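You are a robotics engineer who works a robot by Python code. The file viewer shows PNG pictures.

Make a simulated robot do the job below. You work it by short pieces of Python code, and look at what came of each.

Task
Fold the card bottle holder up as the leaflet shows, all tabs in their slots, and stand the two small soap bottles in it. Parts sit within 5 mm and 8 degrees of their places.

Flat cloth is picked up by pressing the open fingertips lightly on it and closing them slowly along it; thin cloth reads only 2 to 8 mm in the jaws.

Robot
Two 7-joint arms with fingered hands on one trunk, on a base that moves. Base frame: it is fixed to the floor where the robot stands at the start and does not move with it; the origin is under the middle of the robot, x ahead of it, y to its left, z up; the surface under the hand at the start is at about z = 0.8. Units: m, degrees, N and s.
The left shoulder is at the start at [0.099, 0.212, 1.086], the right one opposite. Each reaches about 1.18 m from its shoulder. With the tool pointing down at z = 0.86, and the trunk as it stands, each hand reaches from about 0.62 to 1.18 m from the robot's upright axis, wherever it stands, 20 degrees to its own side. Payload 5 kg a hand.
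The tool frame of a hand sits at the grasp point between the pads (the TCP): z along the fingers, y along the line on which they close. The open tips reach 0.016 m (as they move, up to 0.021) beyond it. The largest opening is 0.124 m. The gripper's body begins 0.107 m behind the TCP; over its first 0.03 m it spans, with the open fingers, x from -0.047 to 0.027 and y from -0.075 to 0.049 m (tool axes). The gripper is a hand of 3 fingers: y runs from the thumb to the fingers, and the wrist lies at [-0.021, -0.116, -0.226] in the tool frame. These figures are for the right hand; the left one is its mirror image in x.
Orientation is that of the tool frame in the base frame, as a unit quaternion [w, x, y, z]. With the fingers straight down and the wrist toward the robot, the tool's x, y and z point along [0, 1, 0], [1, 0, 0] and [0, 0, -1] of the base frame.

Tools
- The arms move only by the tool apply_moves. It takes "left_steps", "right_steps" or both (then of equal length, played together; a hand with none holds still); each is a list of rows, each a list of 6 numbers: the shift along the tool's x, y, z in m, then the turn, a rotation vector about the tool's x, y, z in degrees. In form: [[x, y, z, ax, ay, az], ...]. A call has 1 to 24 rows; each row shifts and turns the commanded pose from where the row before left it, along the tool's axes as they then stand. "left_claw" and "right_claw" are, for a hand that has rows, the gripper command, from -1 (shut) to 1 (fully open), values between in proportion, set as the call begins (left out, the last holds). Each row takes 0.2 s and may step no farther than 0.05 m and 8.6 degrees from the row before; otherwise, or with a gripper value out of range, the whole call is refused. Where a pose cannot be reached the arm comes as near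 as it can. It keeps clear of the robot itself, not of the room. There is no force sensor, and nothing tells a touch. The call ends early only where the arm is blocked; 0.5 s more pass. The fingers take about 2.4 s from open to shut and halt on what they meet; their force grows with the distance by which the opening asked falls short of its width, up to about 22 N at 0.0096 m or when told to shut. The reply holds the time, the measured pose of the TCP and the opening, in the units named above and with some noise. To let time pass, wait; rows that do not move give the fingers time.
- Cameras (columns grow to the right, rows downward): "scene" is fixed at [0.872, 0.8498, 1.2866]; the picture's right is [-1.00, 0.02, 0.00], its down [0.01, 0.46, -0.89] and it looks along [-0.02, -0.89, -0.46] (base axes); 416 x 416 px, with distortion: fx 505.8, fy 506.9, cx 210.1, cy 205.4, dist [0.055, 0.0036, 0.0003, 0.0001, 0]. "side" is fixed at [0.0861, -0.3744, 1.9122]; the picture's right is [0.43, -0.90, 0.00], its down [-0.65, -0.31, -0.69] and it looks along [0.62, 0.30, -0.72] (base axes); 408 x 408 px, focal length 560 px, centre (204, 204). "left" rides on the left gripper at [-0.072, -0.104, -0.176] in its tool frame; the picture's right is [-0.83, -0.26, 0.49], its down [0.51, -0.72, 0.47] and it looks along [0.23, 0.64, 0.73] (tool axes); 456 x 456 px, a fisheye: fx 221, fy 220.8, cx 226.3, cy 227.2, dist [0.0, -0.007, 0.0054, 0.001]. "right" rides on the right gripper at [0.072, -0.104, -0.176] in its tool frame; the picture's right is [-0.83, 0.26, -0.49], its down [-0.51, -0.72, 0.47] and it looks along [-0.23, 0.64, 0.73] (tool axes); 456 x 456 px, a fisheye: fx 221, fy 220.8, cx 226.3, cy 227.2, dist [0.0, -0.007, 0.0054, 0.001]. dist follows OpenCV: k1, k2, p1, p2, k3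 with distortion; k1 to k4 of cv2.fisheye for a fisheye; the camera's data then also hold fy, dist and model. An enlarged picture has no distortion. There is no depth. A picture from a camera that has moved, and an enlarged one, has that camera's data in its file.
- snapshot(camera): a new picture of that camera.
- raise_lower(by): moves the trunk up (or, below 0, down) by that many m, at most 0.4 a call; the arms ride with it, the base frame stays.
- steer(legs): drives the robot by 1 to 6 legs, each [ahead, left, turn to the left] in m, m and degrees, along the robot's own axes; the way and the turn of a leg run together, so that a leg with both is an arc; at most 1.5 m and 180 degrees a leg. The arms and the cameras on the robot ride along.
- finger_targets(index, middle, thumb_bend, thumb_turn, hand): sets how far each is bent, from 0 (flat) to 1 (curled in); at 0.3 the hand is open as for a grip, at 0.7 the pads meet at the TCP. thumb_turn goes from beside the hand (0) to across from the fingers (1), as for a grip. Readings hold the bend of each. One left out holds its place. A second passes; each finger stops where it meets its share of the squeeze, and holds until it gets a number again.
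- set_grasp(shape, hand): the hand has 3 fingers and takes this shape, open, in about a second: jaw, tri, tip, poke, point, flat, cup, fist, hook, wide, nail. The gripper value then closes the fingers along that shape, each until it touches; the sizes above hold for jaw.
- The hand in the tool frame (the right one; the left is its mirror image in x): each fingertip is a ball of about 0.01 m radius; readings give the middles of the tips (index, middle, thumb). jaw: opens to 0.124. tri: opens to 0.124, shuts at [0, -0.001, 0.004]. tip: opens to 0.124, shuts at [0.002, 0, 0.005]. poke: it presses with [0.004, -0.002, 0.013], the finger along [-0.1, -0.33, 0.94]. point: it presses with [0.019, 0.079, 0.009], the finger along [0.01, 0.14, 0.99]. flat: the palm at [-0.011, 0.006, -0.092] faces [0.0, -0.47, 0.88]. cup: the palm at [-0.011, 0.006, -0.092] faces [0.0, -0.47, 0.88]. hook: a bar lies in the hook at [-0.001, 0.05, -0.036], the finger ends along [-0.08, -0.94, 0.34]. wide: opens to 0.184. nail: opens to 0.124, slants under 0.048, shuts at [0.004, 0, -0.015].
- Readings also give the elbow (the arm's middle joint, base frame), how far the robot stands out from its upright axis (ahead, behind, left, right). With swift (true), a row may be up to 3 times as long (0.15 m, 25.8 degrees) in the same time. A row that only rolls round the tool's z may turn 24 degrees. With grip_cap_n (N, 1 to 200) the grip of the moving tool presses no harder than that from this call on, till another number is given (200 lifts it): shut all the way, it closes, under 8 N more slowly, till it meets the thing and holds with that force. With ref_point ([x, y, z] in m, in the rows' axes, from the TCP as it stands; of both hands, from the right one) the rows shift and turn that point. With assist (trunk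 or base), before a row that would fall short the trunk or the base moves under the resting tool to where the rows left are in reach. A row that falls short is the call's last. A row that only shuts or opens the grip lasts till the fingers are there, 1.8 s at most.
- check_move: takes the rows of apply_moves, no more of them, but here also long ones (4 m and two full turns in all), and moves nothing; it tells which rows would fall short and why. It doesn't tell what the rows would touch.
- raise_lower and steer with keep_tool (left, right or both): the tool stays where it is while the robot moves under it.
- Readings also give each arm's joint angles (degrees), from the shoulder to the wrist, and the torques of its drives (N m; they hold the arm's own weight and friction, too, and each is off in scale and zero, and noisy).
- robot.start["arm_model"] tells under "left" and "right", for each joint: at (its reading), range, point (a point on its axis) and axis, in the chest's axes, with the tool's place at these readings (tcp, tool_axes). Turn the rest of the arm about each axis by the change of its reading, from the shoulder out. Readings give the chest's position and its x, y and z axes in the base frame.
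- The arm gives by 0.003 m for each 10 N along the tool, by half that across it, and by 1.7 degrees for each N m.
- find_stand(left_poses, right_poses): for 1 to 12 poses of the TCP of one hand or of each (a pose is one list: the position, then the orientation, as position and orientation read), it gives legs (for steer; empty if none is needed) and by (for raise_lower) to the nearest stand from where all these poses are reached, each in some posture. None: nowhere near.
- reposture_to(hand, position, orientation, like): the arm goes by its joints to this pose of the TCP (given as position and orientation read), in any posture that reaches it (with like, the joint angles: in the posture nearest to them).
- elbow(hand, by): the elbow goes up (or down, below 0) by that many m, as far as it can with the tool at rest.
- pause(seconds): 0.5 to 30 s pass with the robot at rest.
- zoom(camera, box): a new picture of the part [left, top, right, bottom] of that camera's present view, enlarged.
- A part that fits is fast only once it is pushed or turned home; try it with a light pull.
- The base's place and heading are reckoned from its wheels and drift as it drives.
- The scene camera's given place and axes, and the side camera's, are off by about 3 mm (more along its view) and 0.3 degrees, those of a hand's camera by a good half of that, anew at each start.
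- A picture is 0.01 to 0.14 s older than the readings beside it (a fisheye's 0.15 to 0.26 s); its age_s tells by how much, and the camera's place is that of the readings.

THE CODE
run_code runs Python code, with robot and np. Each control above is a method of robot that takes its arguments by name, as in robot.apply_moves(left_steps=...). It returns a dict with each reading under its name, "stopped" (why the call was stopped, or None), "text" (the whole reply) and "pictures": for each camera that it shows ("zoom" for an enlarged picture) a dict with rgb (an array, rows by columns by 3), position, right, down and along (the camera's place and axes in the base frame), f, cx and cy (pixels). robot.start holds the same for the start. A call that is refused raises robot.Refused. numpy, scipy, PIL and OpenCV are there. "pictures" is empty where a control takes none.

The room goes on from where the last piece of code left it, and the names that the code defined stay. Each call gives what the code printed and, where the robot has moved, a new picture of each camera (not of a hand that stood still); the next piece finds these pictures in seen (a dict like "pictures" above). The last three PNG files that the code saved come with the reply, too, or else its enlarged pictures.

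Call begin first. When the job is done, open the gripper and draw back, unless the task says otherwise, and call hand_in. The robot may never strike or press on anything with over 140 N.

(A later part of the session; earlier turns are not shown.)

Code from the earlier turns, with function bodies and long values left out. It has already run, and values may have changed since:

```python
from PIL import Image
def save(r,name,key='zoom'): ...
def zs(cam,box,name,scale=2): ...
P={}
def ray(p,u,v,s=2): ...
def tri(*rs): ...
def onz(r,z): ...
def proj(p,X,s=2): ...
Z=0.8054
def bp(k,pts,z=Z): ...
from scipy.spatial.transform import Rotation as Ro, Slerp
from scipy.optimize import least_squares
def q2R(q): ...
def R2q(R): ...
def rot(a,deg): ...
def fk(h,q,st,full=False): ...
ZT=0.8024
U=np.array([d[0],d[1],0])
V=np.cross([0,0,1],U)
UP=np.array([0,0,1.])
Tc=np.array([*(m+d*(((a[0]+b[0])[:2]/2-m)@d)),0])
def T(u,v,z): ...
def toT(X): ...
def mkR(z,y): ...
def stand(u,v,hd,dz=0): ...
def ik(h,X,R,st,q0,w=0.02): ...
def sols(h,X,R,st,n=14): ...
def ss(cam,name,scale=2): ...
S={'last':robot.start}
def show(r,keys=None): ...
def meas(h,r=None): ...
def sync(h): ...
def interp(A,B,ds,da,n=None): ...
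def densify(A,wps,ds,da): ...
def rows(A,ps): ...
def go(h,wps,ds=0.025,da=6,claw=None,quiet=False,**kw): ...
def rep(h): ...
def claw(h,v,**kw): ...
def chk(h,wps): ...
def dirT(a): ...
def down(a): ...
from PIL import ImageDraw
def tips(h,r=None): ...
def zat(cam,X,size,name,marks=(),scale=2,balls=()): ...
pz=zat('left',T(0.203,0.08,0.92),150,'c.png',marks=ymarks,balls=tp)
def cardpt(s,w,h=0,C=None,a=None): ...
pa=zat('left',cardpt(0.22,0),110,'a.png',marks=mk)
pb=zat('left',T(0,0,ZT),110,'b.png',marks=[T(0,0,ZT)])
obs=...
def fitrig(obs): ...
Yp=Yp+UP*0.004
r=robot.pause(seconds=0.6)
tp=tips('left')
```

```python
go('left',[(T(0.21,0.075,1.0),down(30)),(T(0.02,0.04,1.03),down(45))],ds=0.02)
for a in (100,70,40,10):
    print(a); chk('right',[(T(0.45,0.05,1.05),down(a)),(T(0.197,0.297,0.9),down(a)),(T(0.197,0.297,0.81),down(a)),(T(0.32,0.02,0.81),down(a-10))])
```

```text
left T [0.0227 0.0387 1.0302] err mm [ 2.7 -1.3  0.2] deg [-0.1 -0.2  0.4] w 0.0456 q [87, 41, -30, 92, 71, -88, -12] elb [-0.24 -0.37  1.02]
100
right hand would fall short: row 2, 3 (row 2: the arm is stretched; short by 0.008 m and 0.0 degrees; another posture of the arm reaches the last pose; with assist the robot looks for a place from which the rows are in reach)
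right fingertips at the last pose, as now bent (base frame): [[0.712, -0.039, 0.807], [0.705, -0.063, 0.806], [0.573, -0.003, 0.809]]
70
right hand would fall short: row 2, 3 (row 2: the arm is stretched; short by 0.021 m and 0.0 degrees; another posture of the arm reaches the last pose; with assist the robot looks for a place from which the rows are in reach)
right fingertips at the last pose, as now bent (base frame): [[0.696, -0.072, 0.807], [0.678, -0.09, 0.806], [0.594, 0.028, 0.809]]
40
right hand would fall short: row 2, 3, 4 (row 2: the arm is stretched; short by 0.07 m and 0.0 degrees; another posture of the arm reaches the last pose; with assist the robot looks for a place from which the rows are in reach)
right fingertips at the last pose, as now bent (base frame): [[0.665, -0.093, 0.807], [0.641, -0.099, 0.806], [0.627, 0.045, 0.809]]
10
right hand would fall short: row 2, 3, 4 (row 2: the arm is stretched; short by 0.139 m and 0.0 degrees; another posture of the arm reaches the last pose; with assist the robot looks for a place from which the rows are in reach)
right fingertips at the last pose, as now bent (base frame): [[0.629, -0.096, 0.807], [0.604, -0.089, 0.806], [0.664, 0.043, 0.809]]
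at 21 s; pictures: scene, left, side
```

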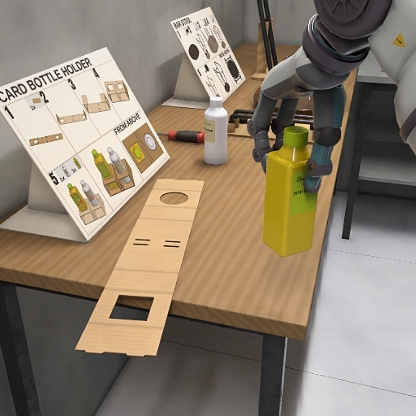

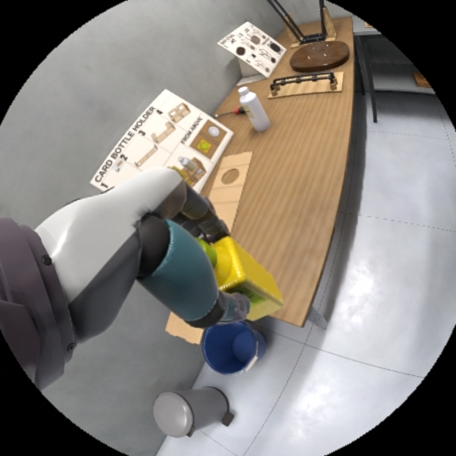

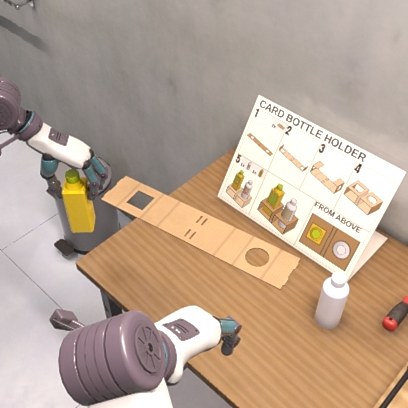

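```python
r=robot.raise_lower(by=-0.10,keep_tool='both'); show(r); print(r['chest position'],r['trunk travel left (down, up)']); sync('right')
rep('left')
chk('right',[(T(0.45,0.05,1.05),down(100)),(T(0.197,0.297,0.9),down(100)),(T(0.197,0.297,0.81),down(100)),(T(0.32,0.02,0.81),down(90))])
```

```text
left T [0.0229 0.0386 1.0305] w 0.0452 q [100.0, 40.0, -29.0, 93.0, 74.0, -96.0, -9.0] elb [-0.23 -0.33  0.97]
right T [ 0.5486 -0.1499  1.1665] w 0.1237 q [116.0, 54.0, -37.0, 120.0, -106.0, 113.0, -130.0] elb [ 0.86 -0.4   1.09]
[-0.0293, 0.2477, 1.1157] [-0.295, 0.269]
left T [0.0229 0.0386 1.0305] err mm [ 2.9 -1.4  0.5] deg [ 0.  -0.1  0.4] w 0.0452 q [100, 40, -29, 93, 74, -96, -9] elb [-0.23 -0.33  0.97]
every row is in reach
right fingertips at the last pose, as now bent (base frame): [[0.711, -0.039, 0.805], [0.704, -0.063, 0.804], [0.572, -0.003, 0.807]]
at 24 s; pictures: scene, side
```

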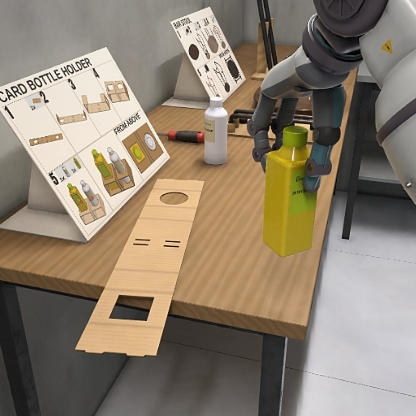

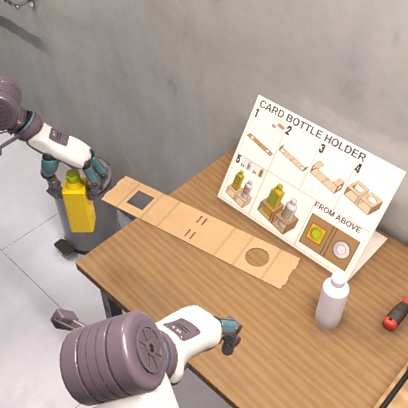

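```python
go('right',[(T(0.42,0.05,1.08),down(100)),(T(0.2,0.29,0.92),down(100)),(T(0.2,0.30,0.87),down(100))],claw=-0.45)
print(S['last']['right_fingertips'])
def W2O(X,x=(0.0081,0.0019,-0.0071,-0.4874)):
    c=T(0.2,0.1,0.8); return c+rot(UP,x[3])@(X-c)+U*x[0]+V*x[1]+UP*x[2]
mk=[W2O(cardpt(s,w)) for s in(0.2107,0.1554) for w in(-0.0278,0.0278)]+[W2O(cardpt(s,w)) for s in(0.0102,0.0057,-0.0057,-0.0102) for w in(-0.0418,-0.014,0.014,0.0418)]+[W2O(cardpt(0.2763,w)) for w in(-0.055,0.055)]
pa2=zat('right',cardpt(0.03,0),120,'a.png',marks=mk,balls=tips('right'))
pb2=zat('right',cardpt(0.2,0),100,'b.png',marks=mk)
pc2=zat('scene',T(0.2,0.3,0.84),110,'c.png',balls=tips('right'))
```

```text
right T [0.197  0.299  0.8665] err mm [-3.  -1.  -3.5] deg [ 0.1  0.1 -0.4] w 0.0343 q [121, -4, -76, 26, -117, 58, -158] elb [ 0.42 -0.22  1.08]
[[0.0077, 0.0271, 0.0048], [-0.0155, 0.0255, 0.0051], [-0.0003, -0.0274, 0.0029]]
at 31 s; pictures: scene, right, side, a.png, b.png, c.png
```

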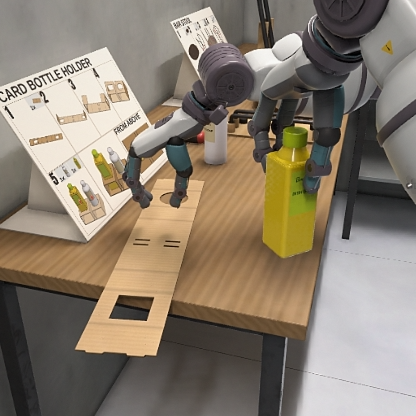

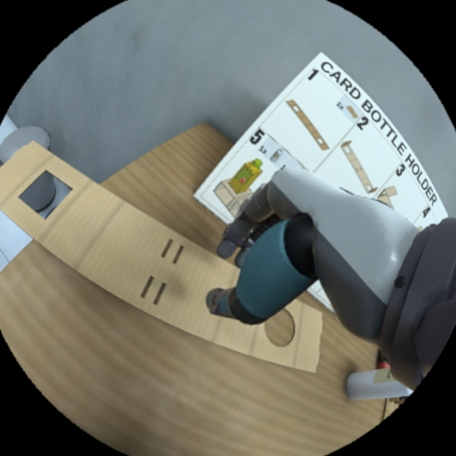

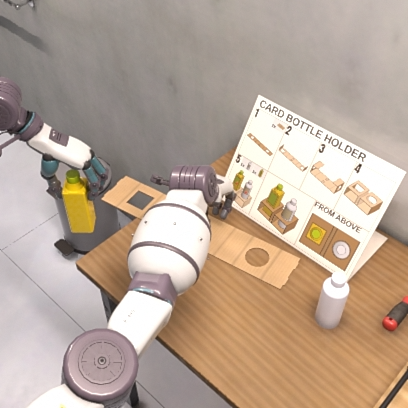

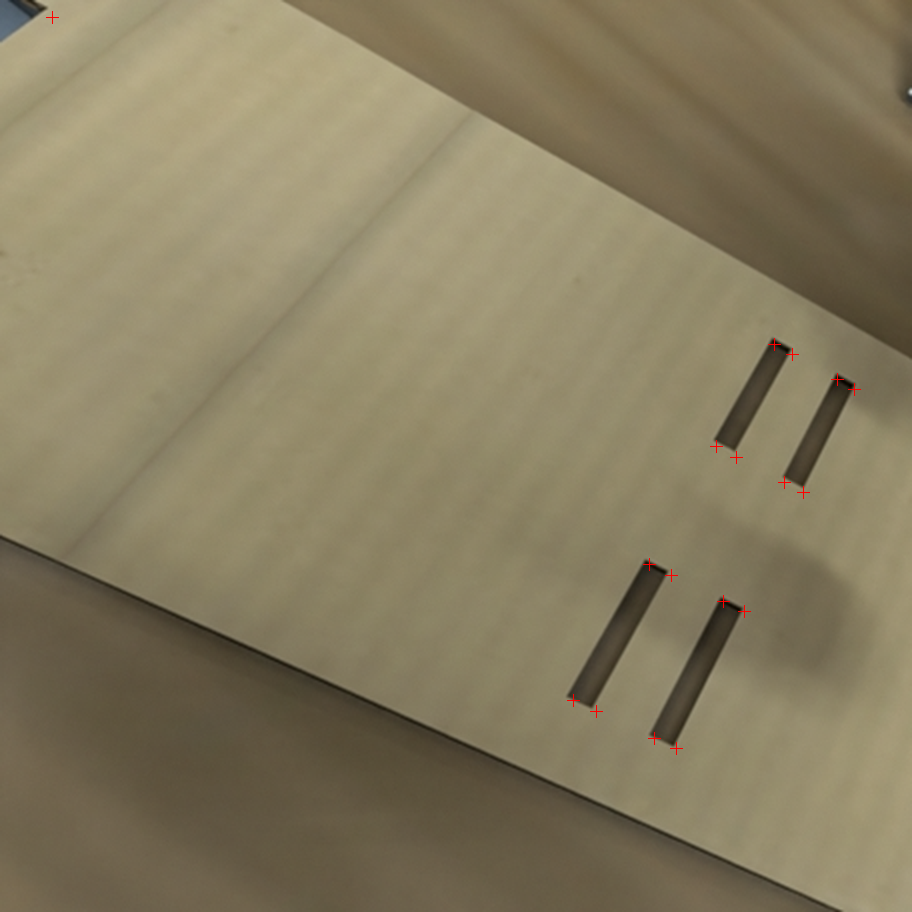

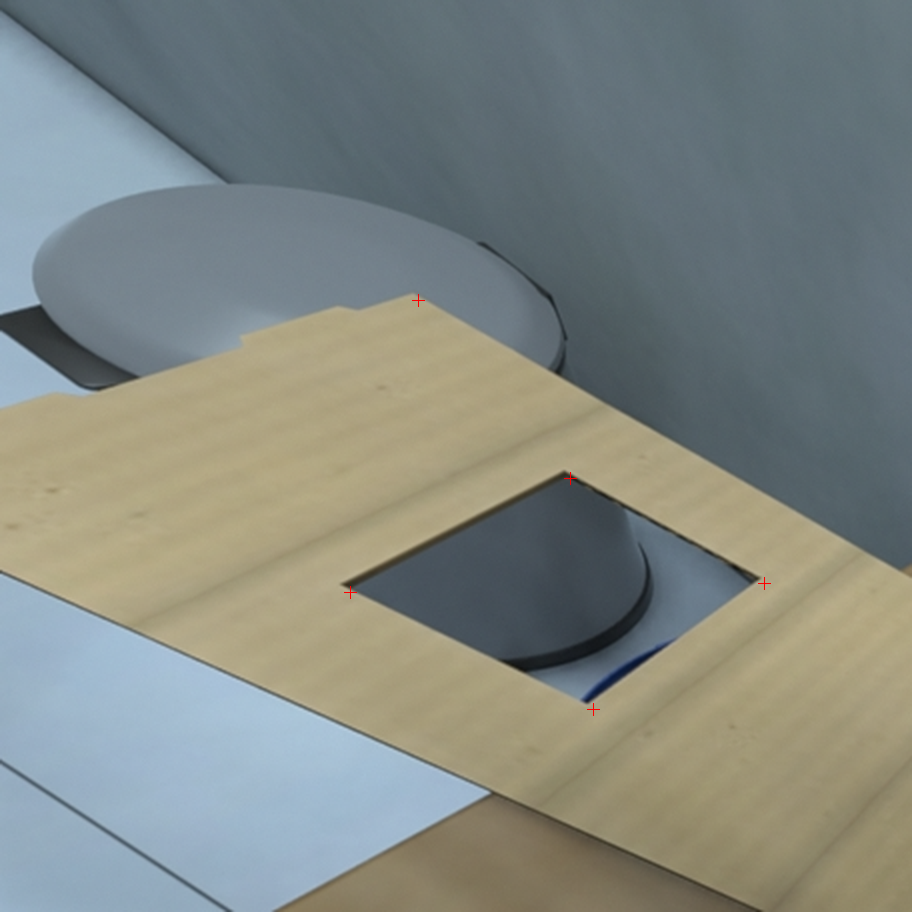

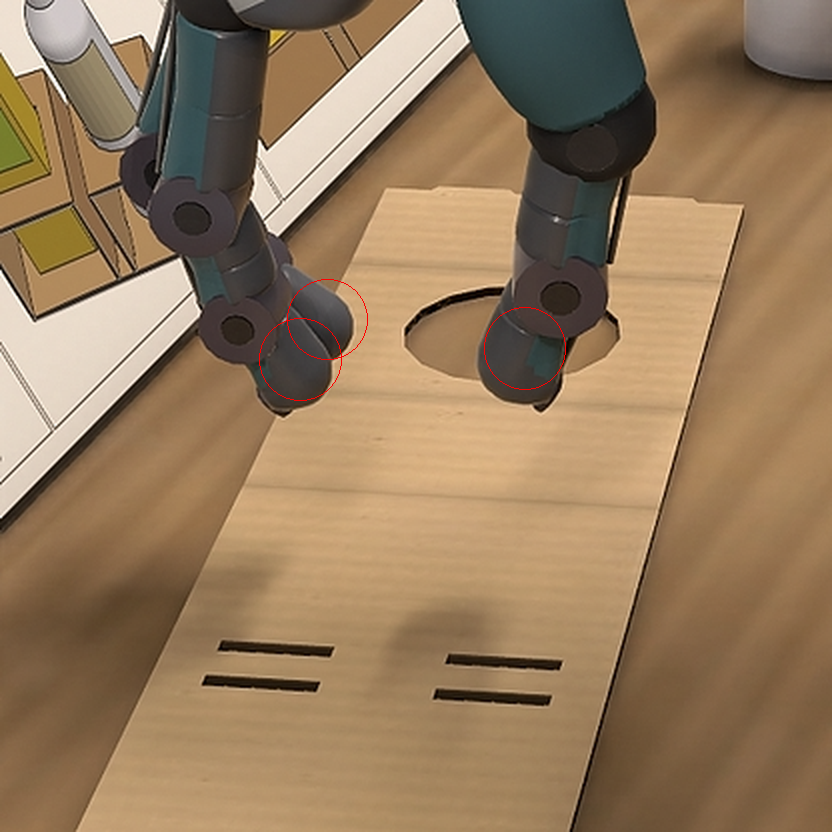

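```python
Pd=W2O(cardpt(-0.05,0.012)); print(toT(Pd)); Pd[2]=0
def jac(h,r):
    q=np.array(r[h+'_joint angles'],float); X,R=fk(h,q,r); J=np.zeros((6,7))
    for i in range(7):
        d=q.copy(); d[i]+=0.01; X2,R2=fk(h,d,r); J[:3,i]=(X2-X)/np.radians(0.01); J[3:,i]=Ro.from_matrix(R2@R.T).as_rotvec()/np.radians(0.01)
    return J
def force(h,r,r0):
    J=jac(h,r); dt=np.array(r[h+'_joint torques'])-np.array(r0[h+'_joint torques'])
    F=-np.linalg.lstsq(J[:3].T,dt,rcond=None)[0]; return np.array([F@U,F@V,F[2]]).round(1)
go('right',[(Pd+UP*0.826,down(100))],ds=0.01)
r0=go('right',[(Pd+UP*0.823,down(100))])
for z in (0.821,0.819,0.8175,0.816,0.8145):
    r=go('right',[(Pd+UP*z,down(100))],quiet=True); print(z,toT(r['right_position']),force('right',r,r0),r['right_fingertips'],r['right_joint torques'])
pc2=zat('scene',T(0.2,0.3,0.82),80,'c.png',balls=tips('right'))
```

```text
[0.1956 0.31   0.7983]
right T [0.1949 0.3066 0.8212] err mm [-0.7 -3.3 -4.8] deg [ 0.1  0.1 -0.4] w 0.0343 q [120, -12, -74, 8, -114, 51, -168] elb [ 0.35 -0.23  1.08]
right T [0.1941 0.3047 0.8194] err mm [-1.5 -5.3 -3.6] deg [ 0.   0.  -0.4] w 0.0343 q [120, -10, -77, 12, -113, 52, -166] elb [ 0.37 -0.22  1.07]
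0.821 [0.1941 0.3051 0.8191] [-0.5 -0.7  5.8] [[0.0078, 0.0258, 0.0044], [-0.0155, 0.0255, 0.0051], [-0.0003, -0.0274, 0.0029]] [49.34, -2.98, 7.22, 4.26, 0.0, -0.85, 0.3]
0.819 [0.1944 0.305  0.819 ] [ 0.3 -0.2  6.5] [[0.0094, 0.0265, 0.0038], [-0.0155, 0.0255, 0.0051], [-0.0003, -0.0274, 0.0029]] [48.46, -3.65, 7.45, 5.34, -0.05, -0.72, 0.26]
0.8175 [0.1945 0.3052 0.8195] [-0.2 -1.4 10.6] [[0.0095, 0.0265, 0.0048], [-0.0155, 0.0255, 0.0051], [0.0008, -0.0266, 0.0038]] [44.67, -2.64, 6.77, 4.43, -0.01, -0.44, 0.2]
0.816 [0.1946 0.3042 0.8185] [-1.2 -0.7  9.4] [[0.0093, 0.0263, 0.0038], [-0.0155, 0.0255, 0.0051], [-0.001, -0.0265, 0.0028]] [45.62, -1.46, 6.02, 4.92, -0.39, -0.18, 0.07]
0.8145 [0.1946 0.3047 0.8188] [-2.2  0.2 14.4] [[0.0091, 0.0253, 0.0048], [-0.0155, 0.0255, 0.0051], [-0.001, -0.0265, 0.0028]] [40.5, -0.76, 5.63, 3.18, -0.34, 0.54, -0.02]
at 37 s; pictures: scene, right, side, c.png
```

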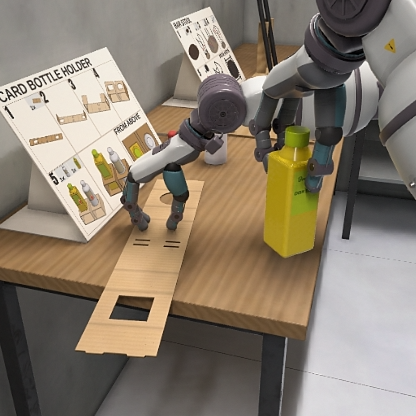

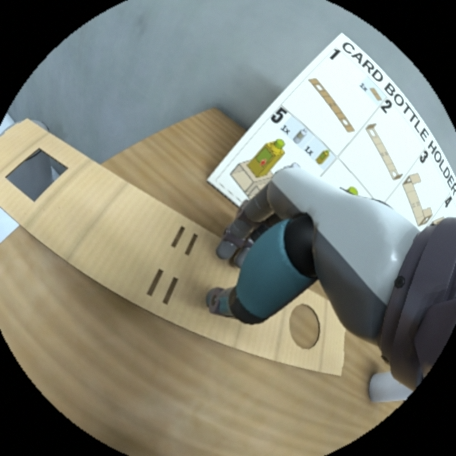

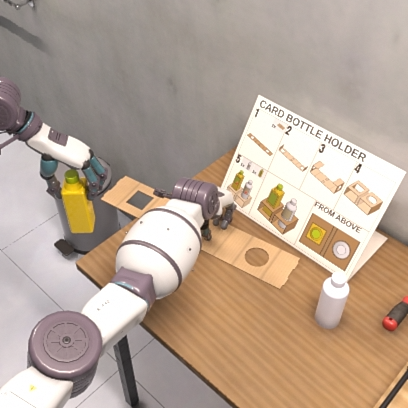

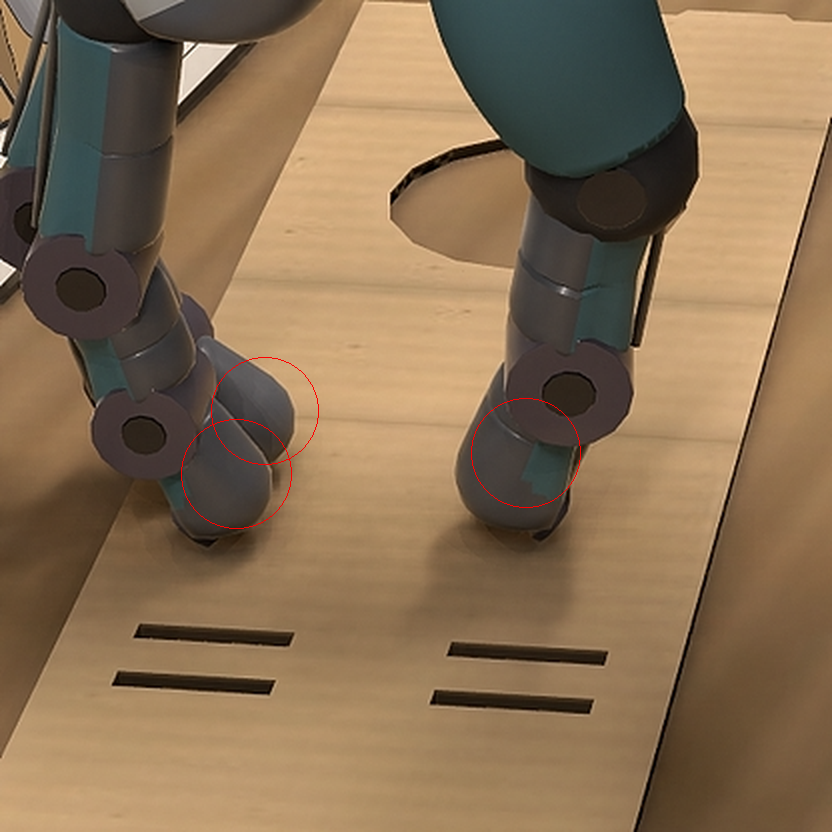

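```python
r=go('right',[(Pd+UP*0.816,down(100)),(Pd-V*0.04+UP*0.816,down(100))],ds=0.008); print(force('right',r,r0),r['right_fingertips'])
pc2=zat('scene',T(0.2,0.28,0.82),120,'c.png',balls=tips('right'))
```

```text
right T [0.1955 0.2658 0.8192] err mm [-0.1 -4.1  3.2] deg [-0.3 -0.1 -0. ] w 0.0311 q [119, 3, -86, 42, -117, 56, -146] elb [ 0.48 -0.21  1.06]
[ 1.7 -4.8  7.7] [[0.0079, 0.0257, 0.0045], [-0.0152, 0.0254, 0.0052], [-0.0003, -0.0199, 0.0025]]
at 38 s; pictures: scene, right, side, c.png
```

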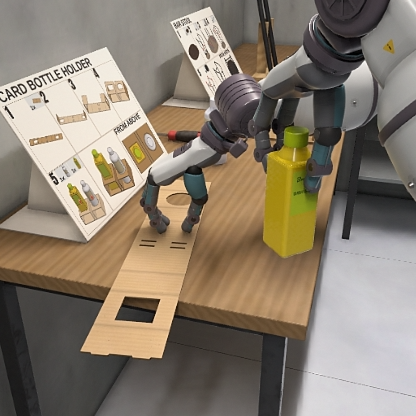

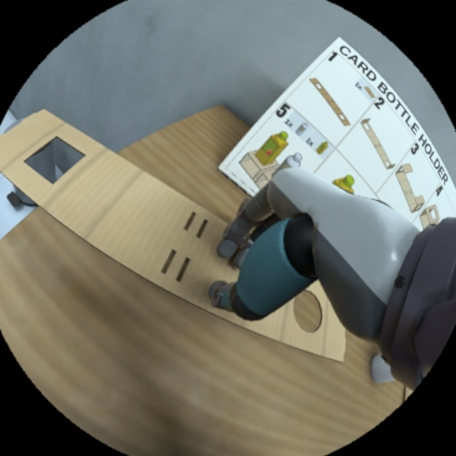

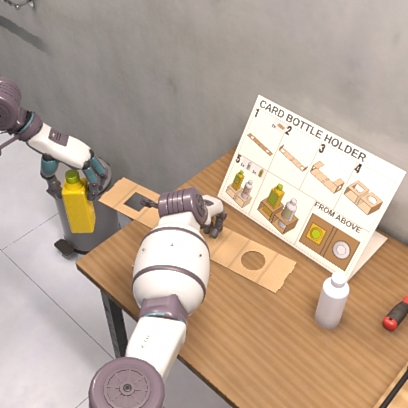

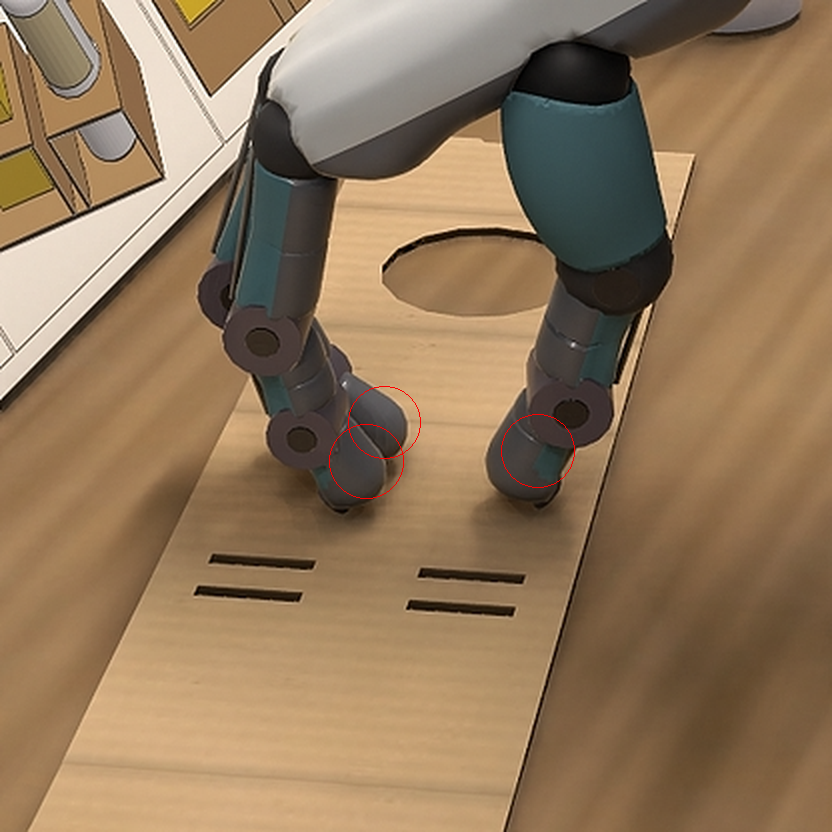

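```python
go('right',[(Pd-V*0.04+UP*0.86,down(100)),(T(0.19,0.16,0.88),down(100))],ds=0.02)
r=robot.set_grasp(shape='flat',hand='right'); S['last']=r; print(r['right_fingertips'],r['right_bend'])
pc2=zat('scene',T(0.17,0.22,0.9),160,'c.png',balls=tips('right'))
pa3=zat('right',T(0.14,0.28,0.8),120,'a.png')
```

```text
right T [0.1906 0.1548 0.8776] err mm [ 0.6 -5.2 -2.4] deg [-0.1 -0.2 -0. ] w 0.035 q [123, 16, -87, 74, -121, 67, -128] elb [ 0.58 -0.22  1.09]
[[0.0159, 0.1161, -0.0271], [-0.0152, 0.1247, -0.0164], [0.0555, 0.0666, -0.0561]] [0.03, 0.04, 0.33, 0.16]
at 42 s; pictures: scene, right, side, c.png, a.png
```

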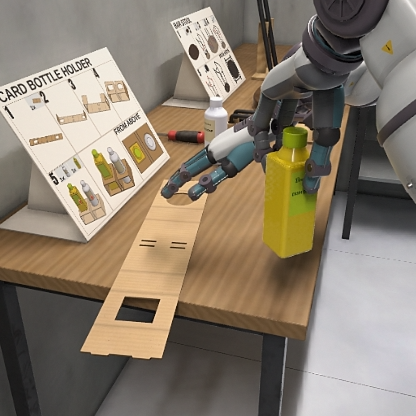

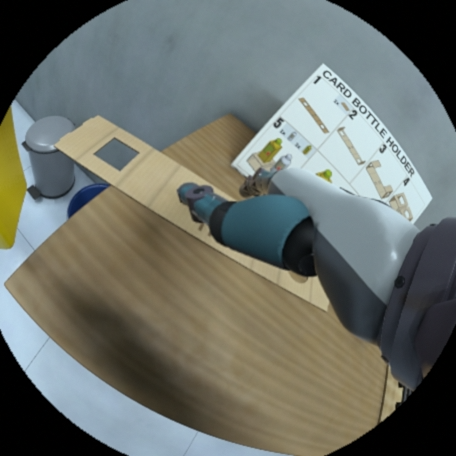

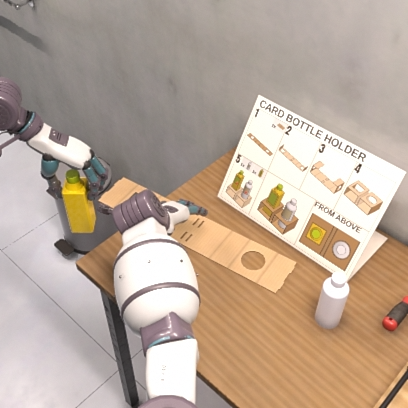

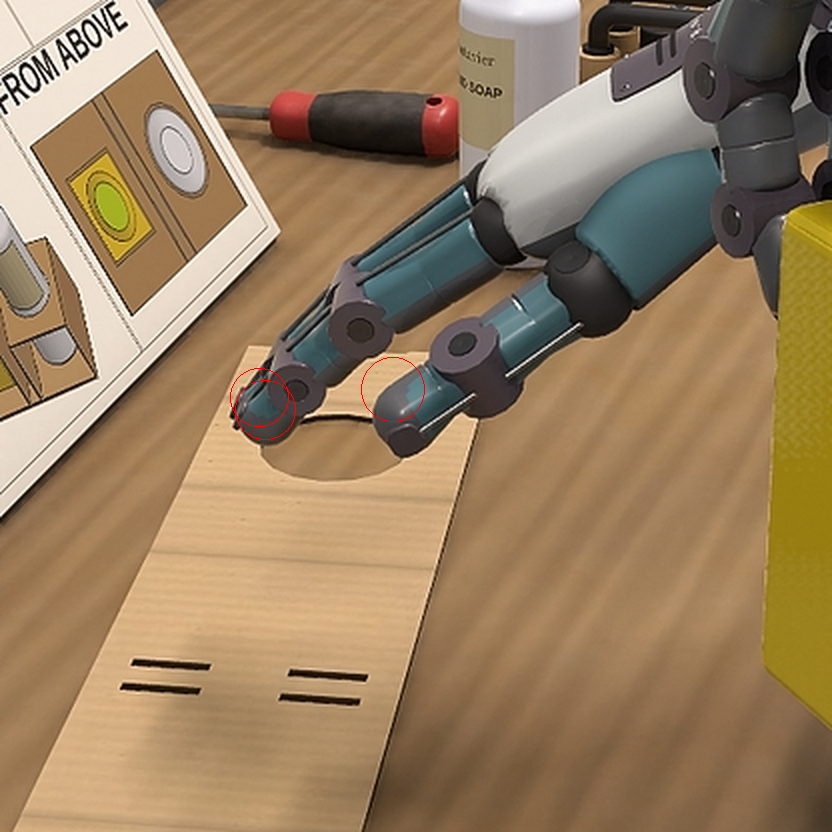

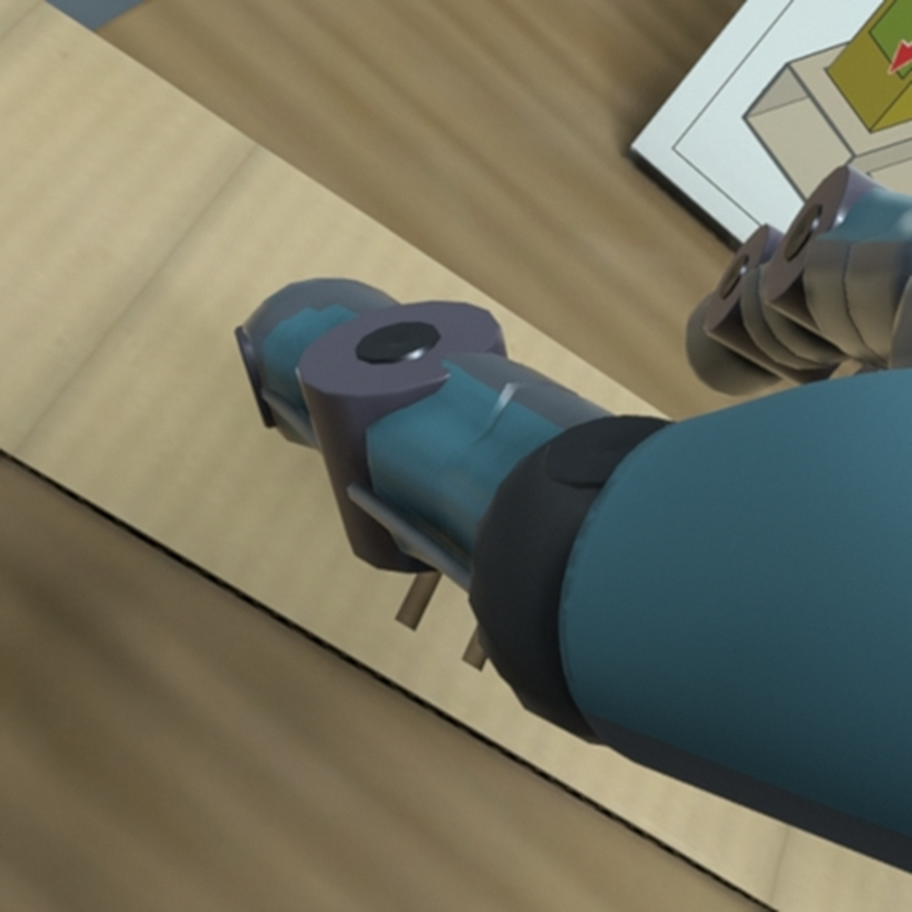

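```python
r=robot.finger_targets(index=0.11,middle=0.05,hand='right'); S['last']=r; print(r['right_fingertips'],r['right_bend'])
a=[W2O(onz(ray(pc2,*p),Z)) for p in [(166,676),(323,688),(150,553),(436,566),(18,831),(364,831),(246,346),(478,425)]]
print(np.array([toT(p) for p in a]))
Cc=(a[0]+a[1])/2; d1=a[6]-a[4]; d2=a[7]-a[5]; print(toT(Cc),np.degrees(np.arctan2(d1@V,d1@U)),np.degrees(np.arctan2(d2@V,d2@U)))
```

```text
[[0.0129, 0.1039, -0.0148], [-0.0151, 0.1229, -0.0165], [0.0508, 0.07, -0.058]] [0.11, 0.05, 0.33, 0.01]
[[0.1435 0.3042 0.7983]
 [0.1513 0.2491 0.7983]
 [0.2241 0.344  0.7983]
 [0.2447 0.2373 0.7983]
 [0.0435 0.3133 0.7983]
 [0.0742 0.2081 0.7983]
 [0.4114 0.377  0.7983]
 [0.3641 0.2562 0.7983]]
[0.1474 0.2767 0.7983] 9.829934998096062 9.410823723396591
at 43 s; pictures: scene, right, side
```

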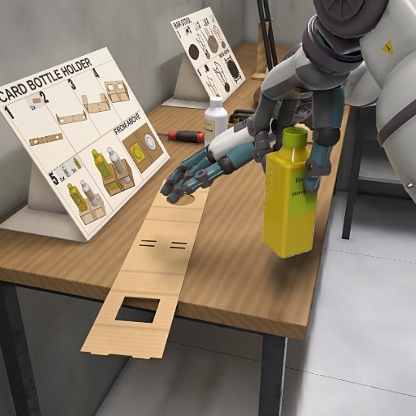

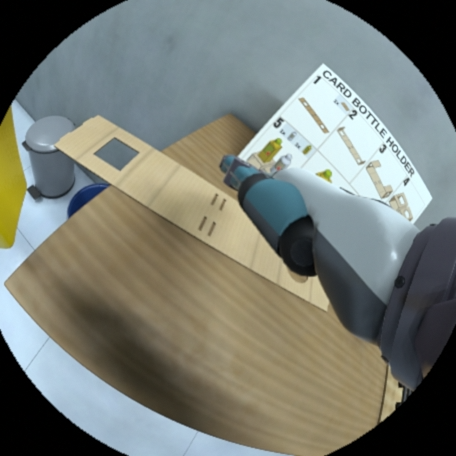

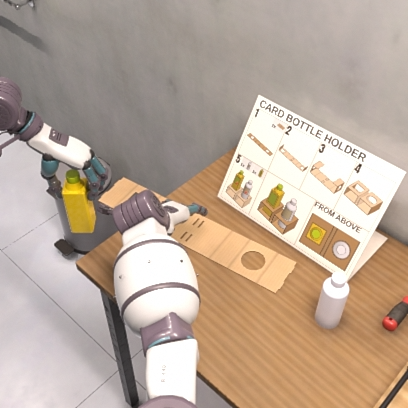

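```python
PAD=np.array([-0.001,0.113,-0.0157])
def at(P_,R,ref): return (np.asarray(P_)-R@ref,R)
Pp=Cc+dirT(9.6)*0.035+dirT(99.6)*0.014; Pp[2]=0
go('right',[at(Pp+UP*0.85,down(99.6),PAD),at(Pp+UP*0.822,down(99.6),PAD)],ds=0.012)
r0=go('right',[at(Pp+UP*0.818,down(99.6),PAD)])
for z in (0.815,0.812,0.809,0.806):
    r=go('right',[at(Pp+UP*z,down(99.6),PAD)],quiet=True); print(z,[toT(t).round(4) for t in tips('right')[:2]],force('right',r,r0),r['right_bend'])
r=go('right',[at(Pp-V*0.04+UP*0.806,down(99.6),PAD)],ds=0.008); print(force('right',r,r0),r['right_fingertips'])
pc2=zat('scene',T(0.15,0.25,0.82),140,'c.png',balls=tips('right'))
```

```text
right T [0.1964 0.1813 0.8039] err mm [-1.1 -3.5 -2.4] deg [-0.1 -0.2 -0.1] w 0.0516 q [119, 14, -89, 68, -124, 62, -129] elb [ 0.57 -0.22  1.06]
right T [0.197  0.1803 0.8001] err mm [-0.4 -4.4 -2.2] deg [-0.1 -0.2 -0.1] w 0.0516 q [118, 14, -89, 68, -124, 61, -128] elb [ 0.57 -0.22  1.05]
0.815 [array([0.1675, 0.2802, 0.812 ]), array([0.1919, 0.3036, 0.8139])] [-0.7 -0.1  0.2] [0.11, 0.05, 0.33, 0.02]
0.812 [array([0.1669, 0.28  , 0.8111]), array([0.1913, 0.3034, 0.813 ])] [ 0.9 -2.7  3.5] [0.11, 0.05, 0.33, 0.02]
0.809 [array([0.1665, 0.2833, 0.8105]), array([0.1921, 0.3035, 0.8111])] [ 1.9 -3.8  4.9] [0.08, 0.05, 0.33, 0.05]
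0.806 [array([0.166 , 0.2822, 0.8099]), array([0.1902, 0.3037, 0.8102])] [ 0.5 -2.3  8.5] [0.09, 0.05, 0.33, 0.04]
right T [0.1984 0.1408 0.7917] err mm [ 1.  -3.9  1.4] deg [-1.6 -0.1  0.1] w 0.0513 q [118, 18, -90, 78, -129, 63, -121] elb [ 0.6  -0.23  1.05]
[ 2.  -1.9  7. ] [[0.014, 0.1046, -0.016], [-0.0159, 0.1256, -0.0181], [0.0511, 0.0695, -0.0586]]
at 50 s; pictures: scene, right, side, c.png
```

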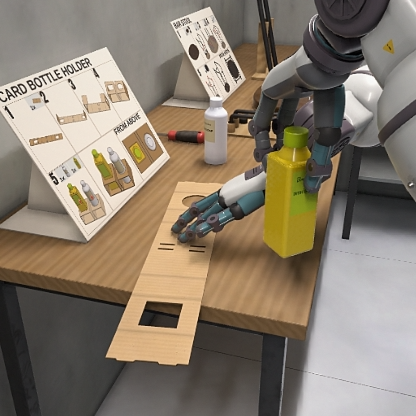

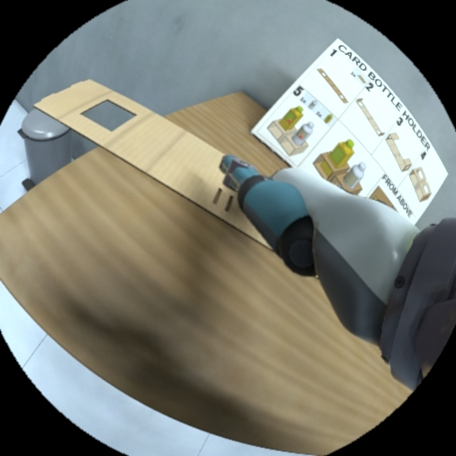

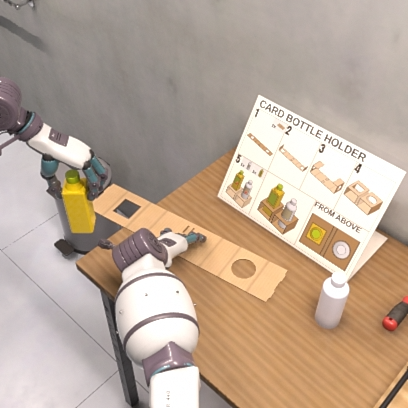

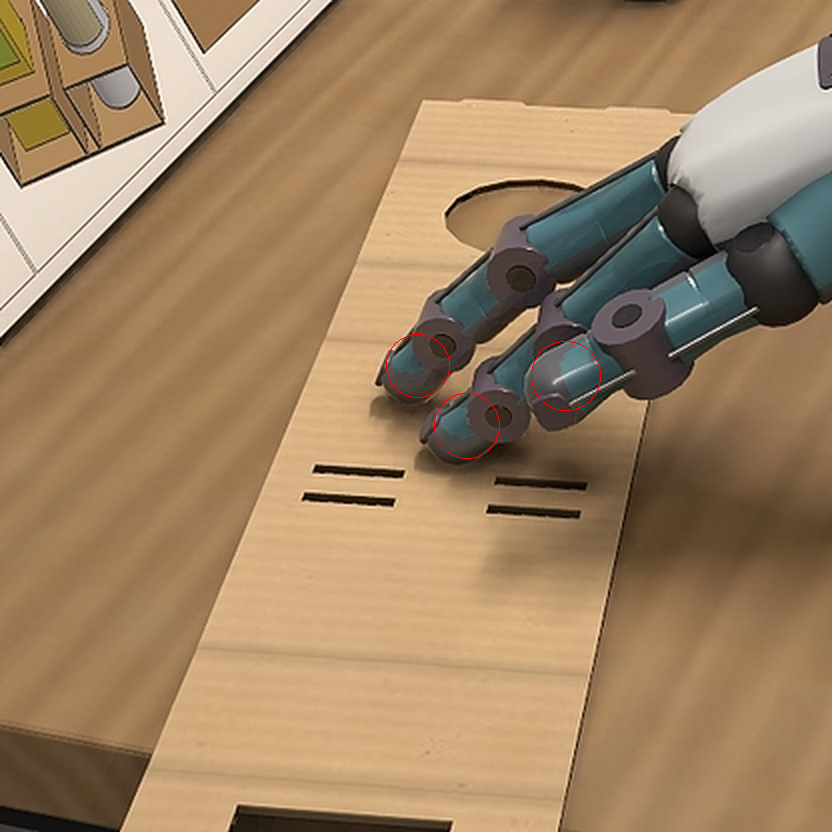

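```python
obs2=obs+[(pb2,(341,583),cardpt(0.2107,-0.0278)),(pb2,(565,470),cardpt(0.2107,0.0278)),(pb2,(760,578),cardpt(0.1554,0.0278)),(pb2,(586,703),cardpt(0.1554,-0.0278)),(pb2,(413,293),cardpt(0.2763,0.055)),
(pa2,(772,338),cardpt(0.0102,0.0418)),(pa2,(855,384),cardpt(-0.0102,0.0418)),(pa2,(567,696),cardpt(0.0102,-0.0418)),(pa2,(673,745),cardpt(-0.0102,-0.0418))]
xo=fitrig(obs2)
U0,V0,Tc0=U.copy(),V.copy(),Tc.copy()
cW=T(0.2,0.1,0.8); RW=rot(UP,xo[3]); tW=U*xo[0]+V*xo[1]+UP*(0.7997-Z)
def W2O(X): return cW+RW@(np.asarray(X)-cW)+tW
def camO(p):
    p=dict(p); p['position']=W2O(p['position'])
    for k in('right','down','along'): p[k]=RW@np.array(p[k])
    return p
Tc=W2O(Tc0); Tc[2]=0; U=RW@U0; V=RW@V0
ZC=0.7997; ZTb=ZC-0.003
def zat(cam,X,size,name,marks=(),scale=2,balls=(),lines=()):
    if cam in('scene','side'): p0=camO(robot.start['pictures'][cam])
    else:
        X0,R0=meas(cam)
        p0=dict(robot.start['pictures'][cam]); Xs,Rs=meas(cam,robot.start)
        for k in('right','down','along'): p0[k]=R0@Rs.T@np.array(p0[k])
        p0['position']=X0+R0@Rs.T@(np.array(p0['position'])-Xs)
    c=proj(p0,X,1); W=p0['rgb'].shape[0]
    l=int(np.clip(c[0]-size/2,0,W-size)); t=int(np.clip(c[1]-size/2,0,W-size))
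    p=robot.zoom(camera=cam,box=[l,t,l+size,t+size])['pictures']['zoom']
    if cam in('scene','side'): p=camO(p)
    draw(p,name,marks,scale,balls,lines); return p
def draw(p,name,marks=(),scale=2,balls=(),lines=()):
    im=Image.fromarray(np.asarray(p['rgb']).astype(np.uint8)); im=im.resize((im.width*scale,im.height*scale),Image.LANCZOS)
    d=ImageDraw.Draw(im)
    for m in marks:
        x,y=proj(p,m,scale); d.line([x-6,y,x+6,y],fill=(255,0,0)); d.line([x,y-6,x,y+6],fill=(255,0,0))
    for m in balls:
        x,y=proj(p,m,scale); rr=scale*p['f']*0.01/((m-p['position'])@p['along']); 
        if rr>0: d.ellipse([x-rr,y-rr,x+rr,y+rr],outline=(255,0,0))
    for a,b in lines:
        n=max(2,int(np.linalg.norm(b-a)/0.004))
        for k in range(n+1):
            Y=a+(b-a)*k/n
            if (Y-p['position'])@p['along']>0.02:
                x,y=proj(p,Y,scale); d.ellipse([x-1,y-1,x+1,y+1],fill=(255,0,0))
    im.save(name)
r=go('right',[at(T(0.20,0.19,0.8065),down(95),PAD),at(T(0.30,0.075,0.8065),down(90),PAD)],ds=0.012,da=2); print(force('right',r,r0))
p1=zat('scene',T(0.22,0.06,0.8),220,'a.png',lines=[(T(0,0,ZTb),T(0.7,0,ZTb)),(T(0,0,ZTb),T(0,0.4,ZTb))])
p2=zat('side',T(0.25,0.06,0.8),280,'b.png',lines=[(T(0,0,ZTb),T(0.7,0,ZTb)),(T(0,0,ZTb),T(0,0.4,ZTb))])
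```

```text
[ 0.0077  0.0019 -0.0061 -0.4592] [1.8 1.5 0.5 1.4 1.6 1.8 1.4 2.4 1.1 1.  0.4 1.6 1.4 1.  1.3 1.  0.9 0.6 0.9 0.5]
right T [ 0.2988 -0.0414  0.7945] err mm [-0.2 -3.4  3.7] deg [-1.5 -0.1 -0.5] w 0.055 q [116, 37, -92, 114, -137, 79, -99] elb [ 0.74 -0.3   1.05]
[-2.9  2.2 20. ]
at 54 s; pictures: scene, right, side, a.png, b.png
```

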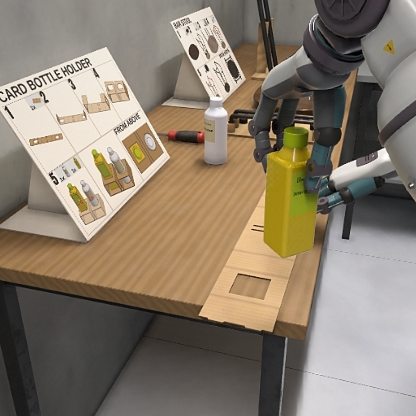

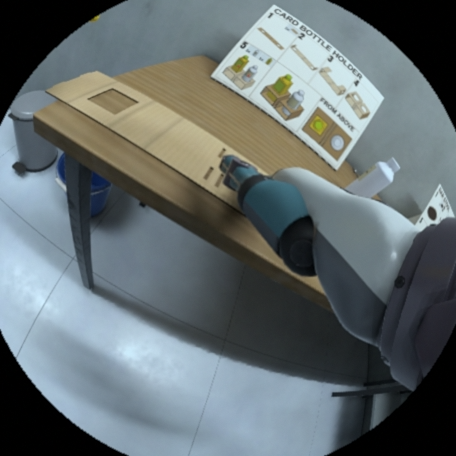

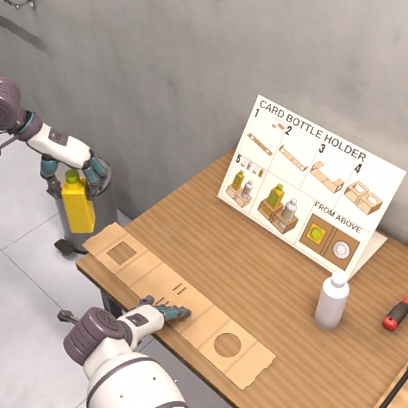

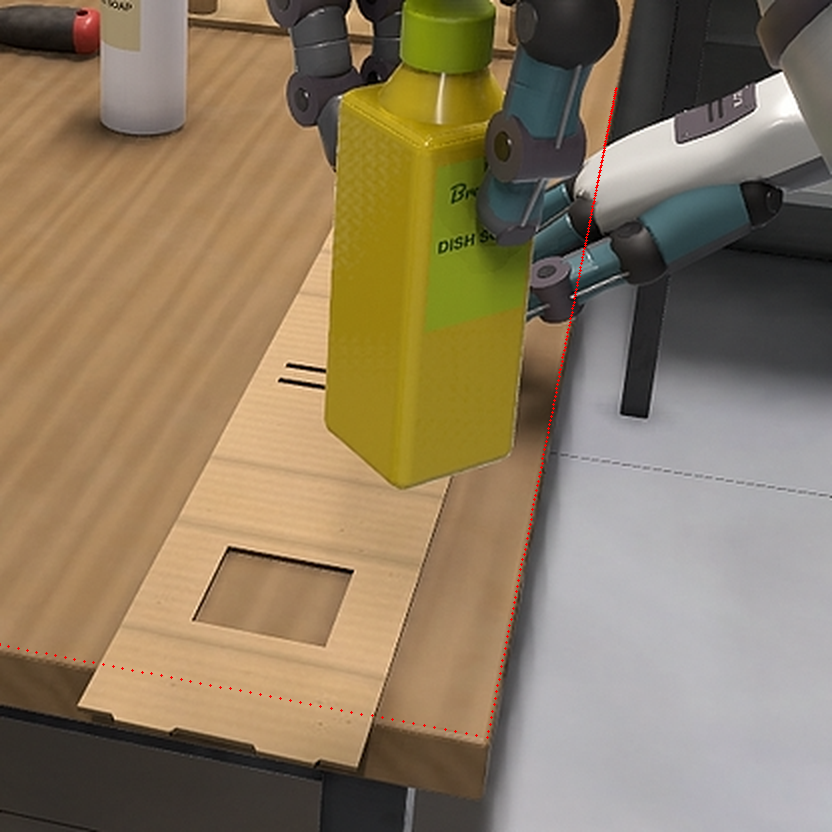

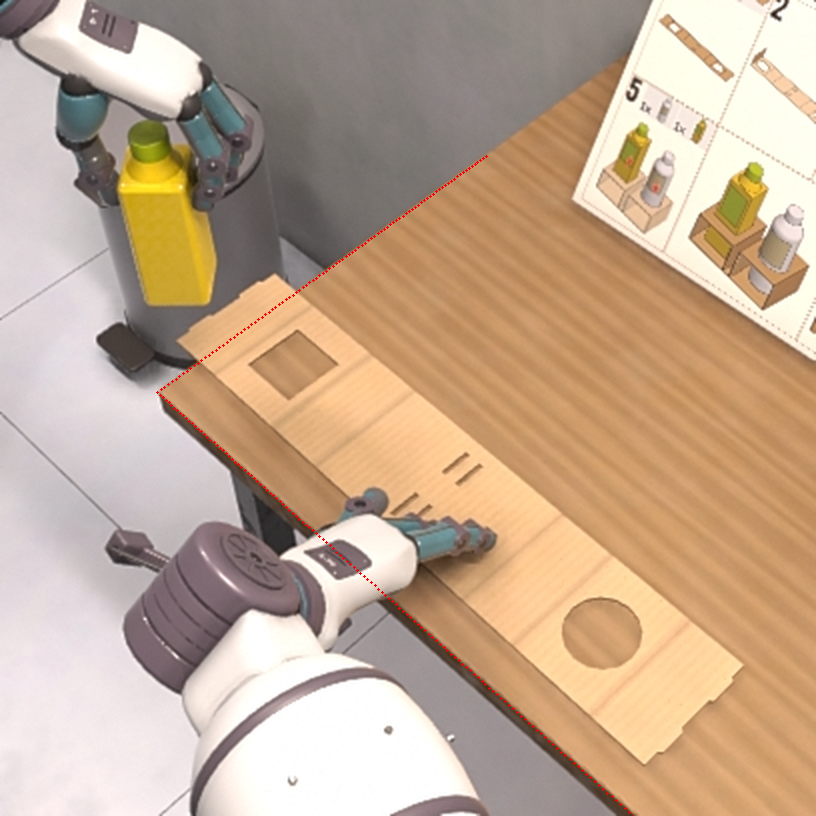

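```python
chk('left',[(T(0.12,0.27,1.0),down(90)),(T(0.12,0.27,0.912),down(90))])
go('left',[(T(0.08,0.17,1.02),down(70)),(T(0.12,0.26,0.97),down(90)),(T(0.12,0.26,0.93),down(90))],ds=0.018,da=4)
rl0=go('left',[(T(0.12,0.26,0.92),down(90))],ds=0.005)
for z in (0.917,0.914,0.912,0.910):
    r=go('left',[(T(0.12,0.26,z),down(90))],quiet=True); print(z,toT(r['left_position']),force('left',r,rl0))
p1=zat('scene',T(0.12,0.26,0.87),150,'a.png')
```

```text
every row is in reach
left fingertips at the last pose, as now bent (base frame): [[0.965, 0.059, 0.907], [0.974, 0.08, 0.908], [0.905, 0.087, 0.908]]
left T [0.1228 0.2586 0.9297] err mm [ 2.8 -1.4 -0.3] deg [ 0.3  0.2 -0.1] w 0.0436 q [108, 17, -44, 59, 36, -80, 25] elb [-0.06 -0.24  1.  ]
left T [0.1221 0.2585 0.9191] err mm [ 2.1 -1.5 -0.9] deg [ 0.3  0.1 -0.1] w 0.0436 q [107, 17, -44, 59, 36, -80, 25] elb [-0.06 -0.24  0.99]
0.917 [0.121  0.2594 0.9176] [1.3 1.5 0.3]
0.914 [0.1221 0.2591 0.9143] [1.7 2.  0.6]
0.912 [0.1221 0.2596 0.914 ] [ 1.1 -0.4  2.8]
0.91 [0.123  0.2586 0.9132] [1.4 0.3 6.3]
at 62 s; pictures: scene, right, left, side, a.png
```

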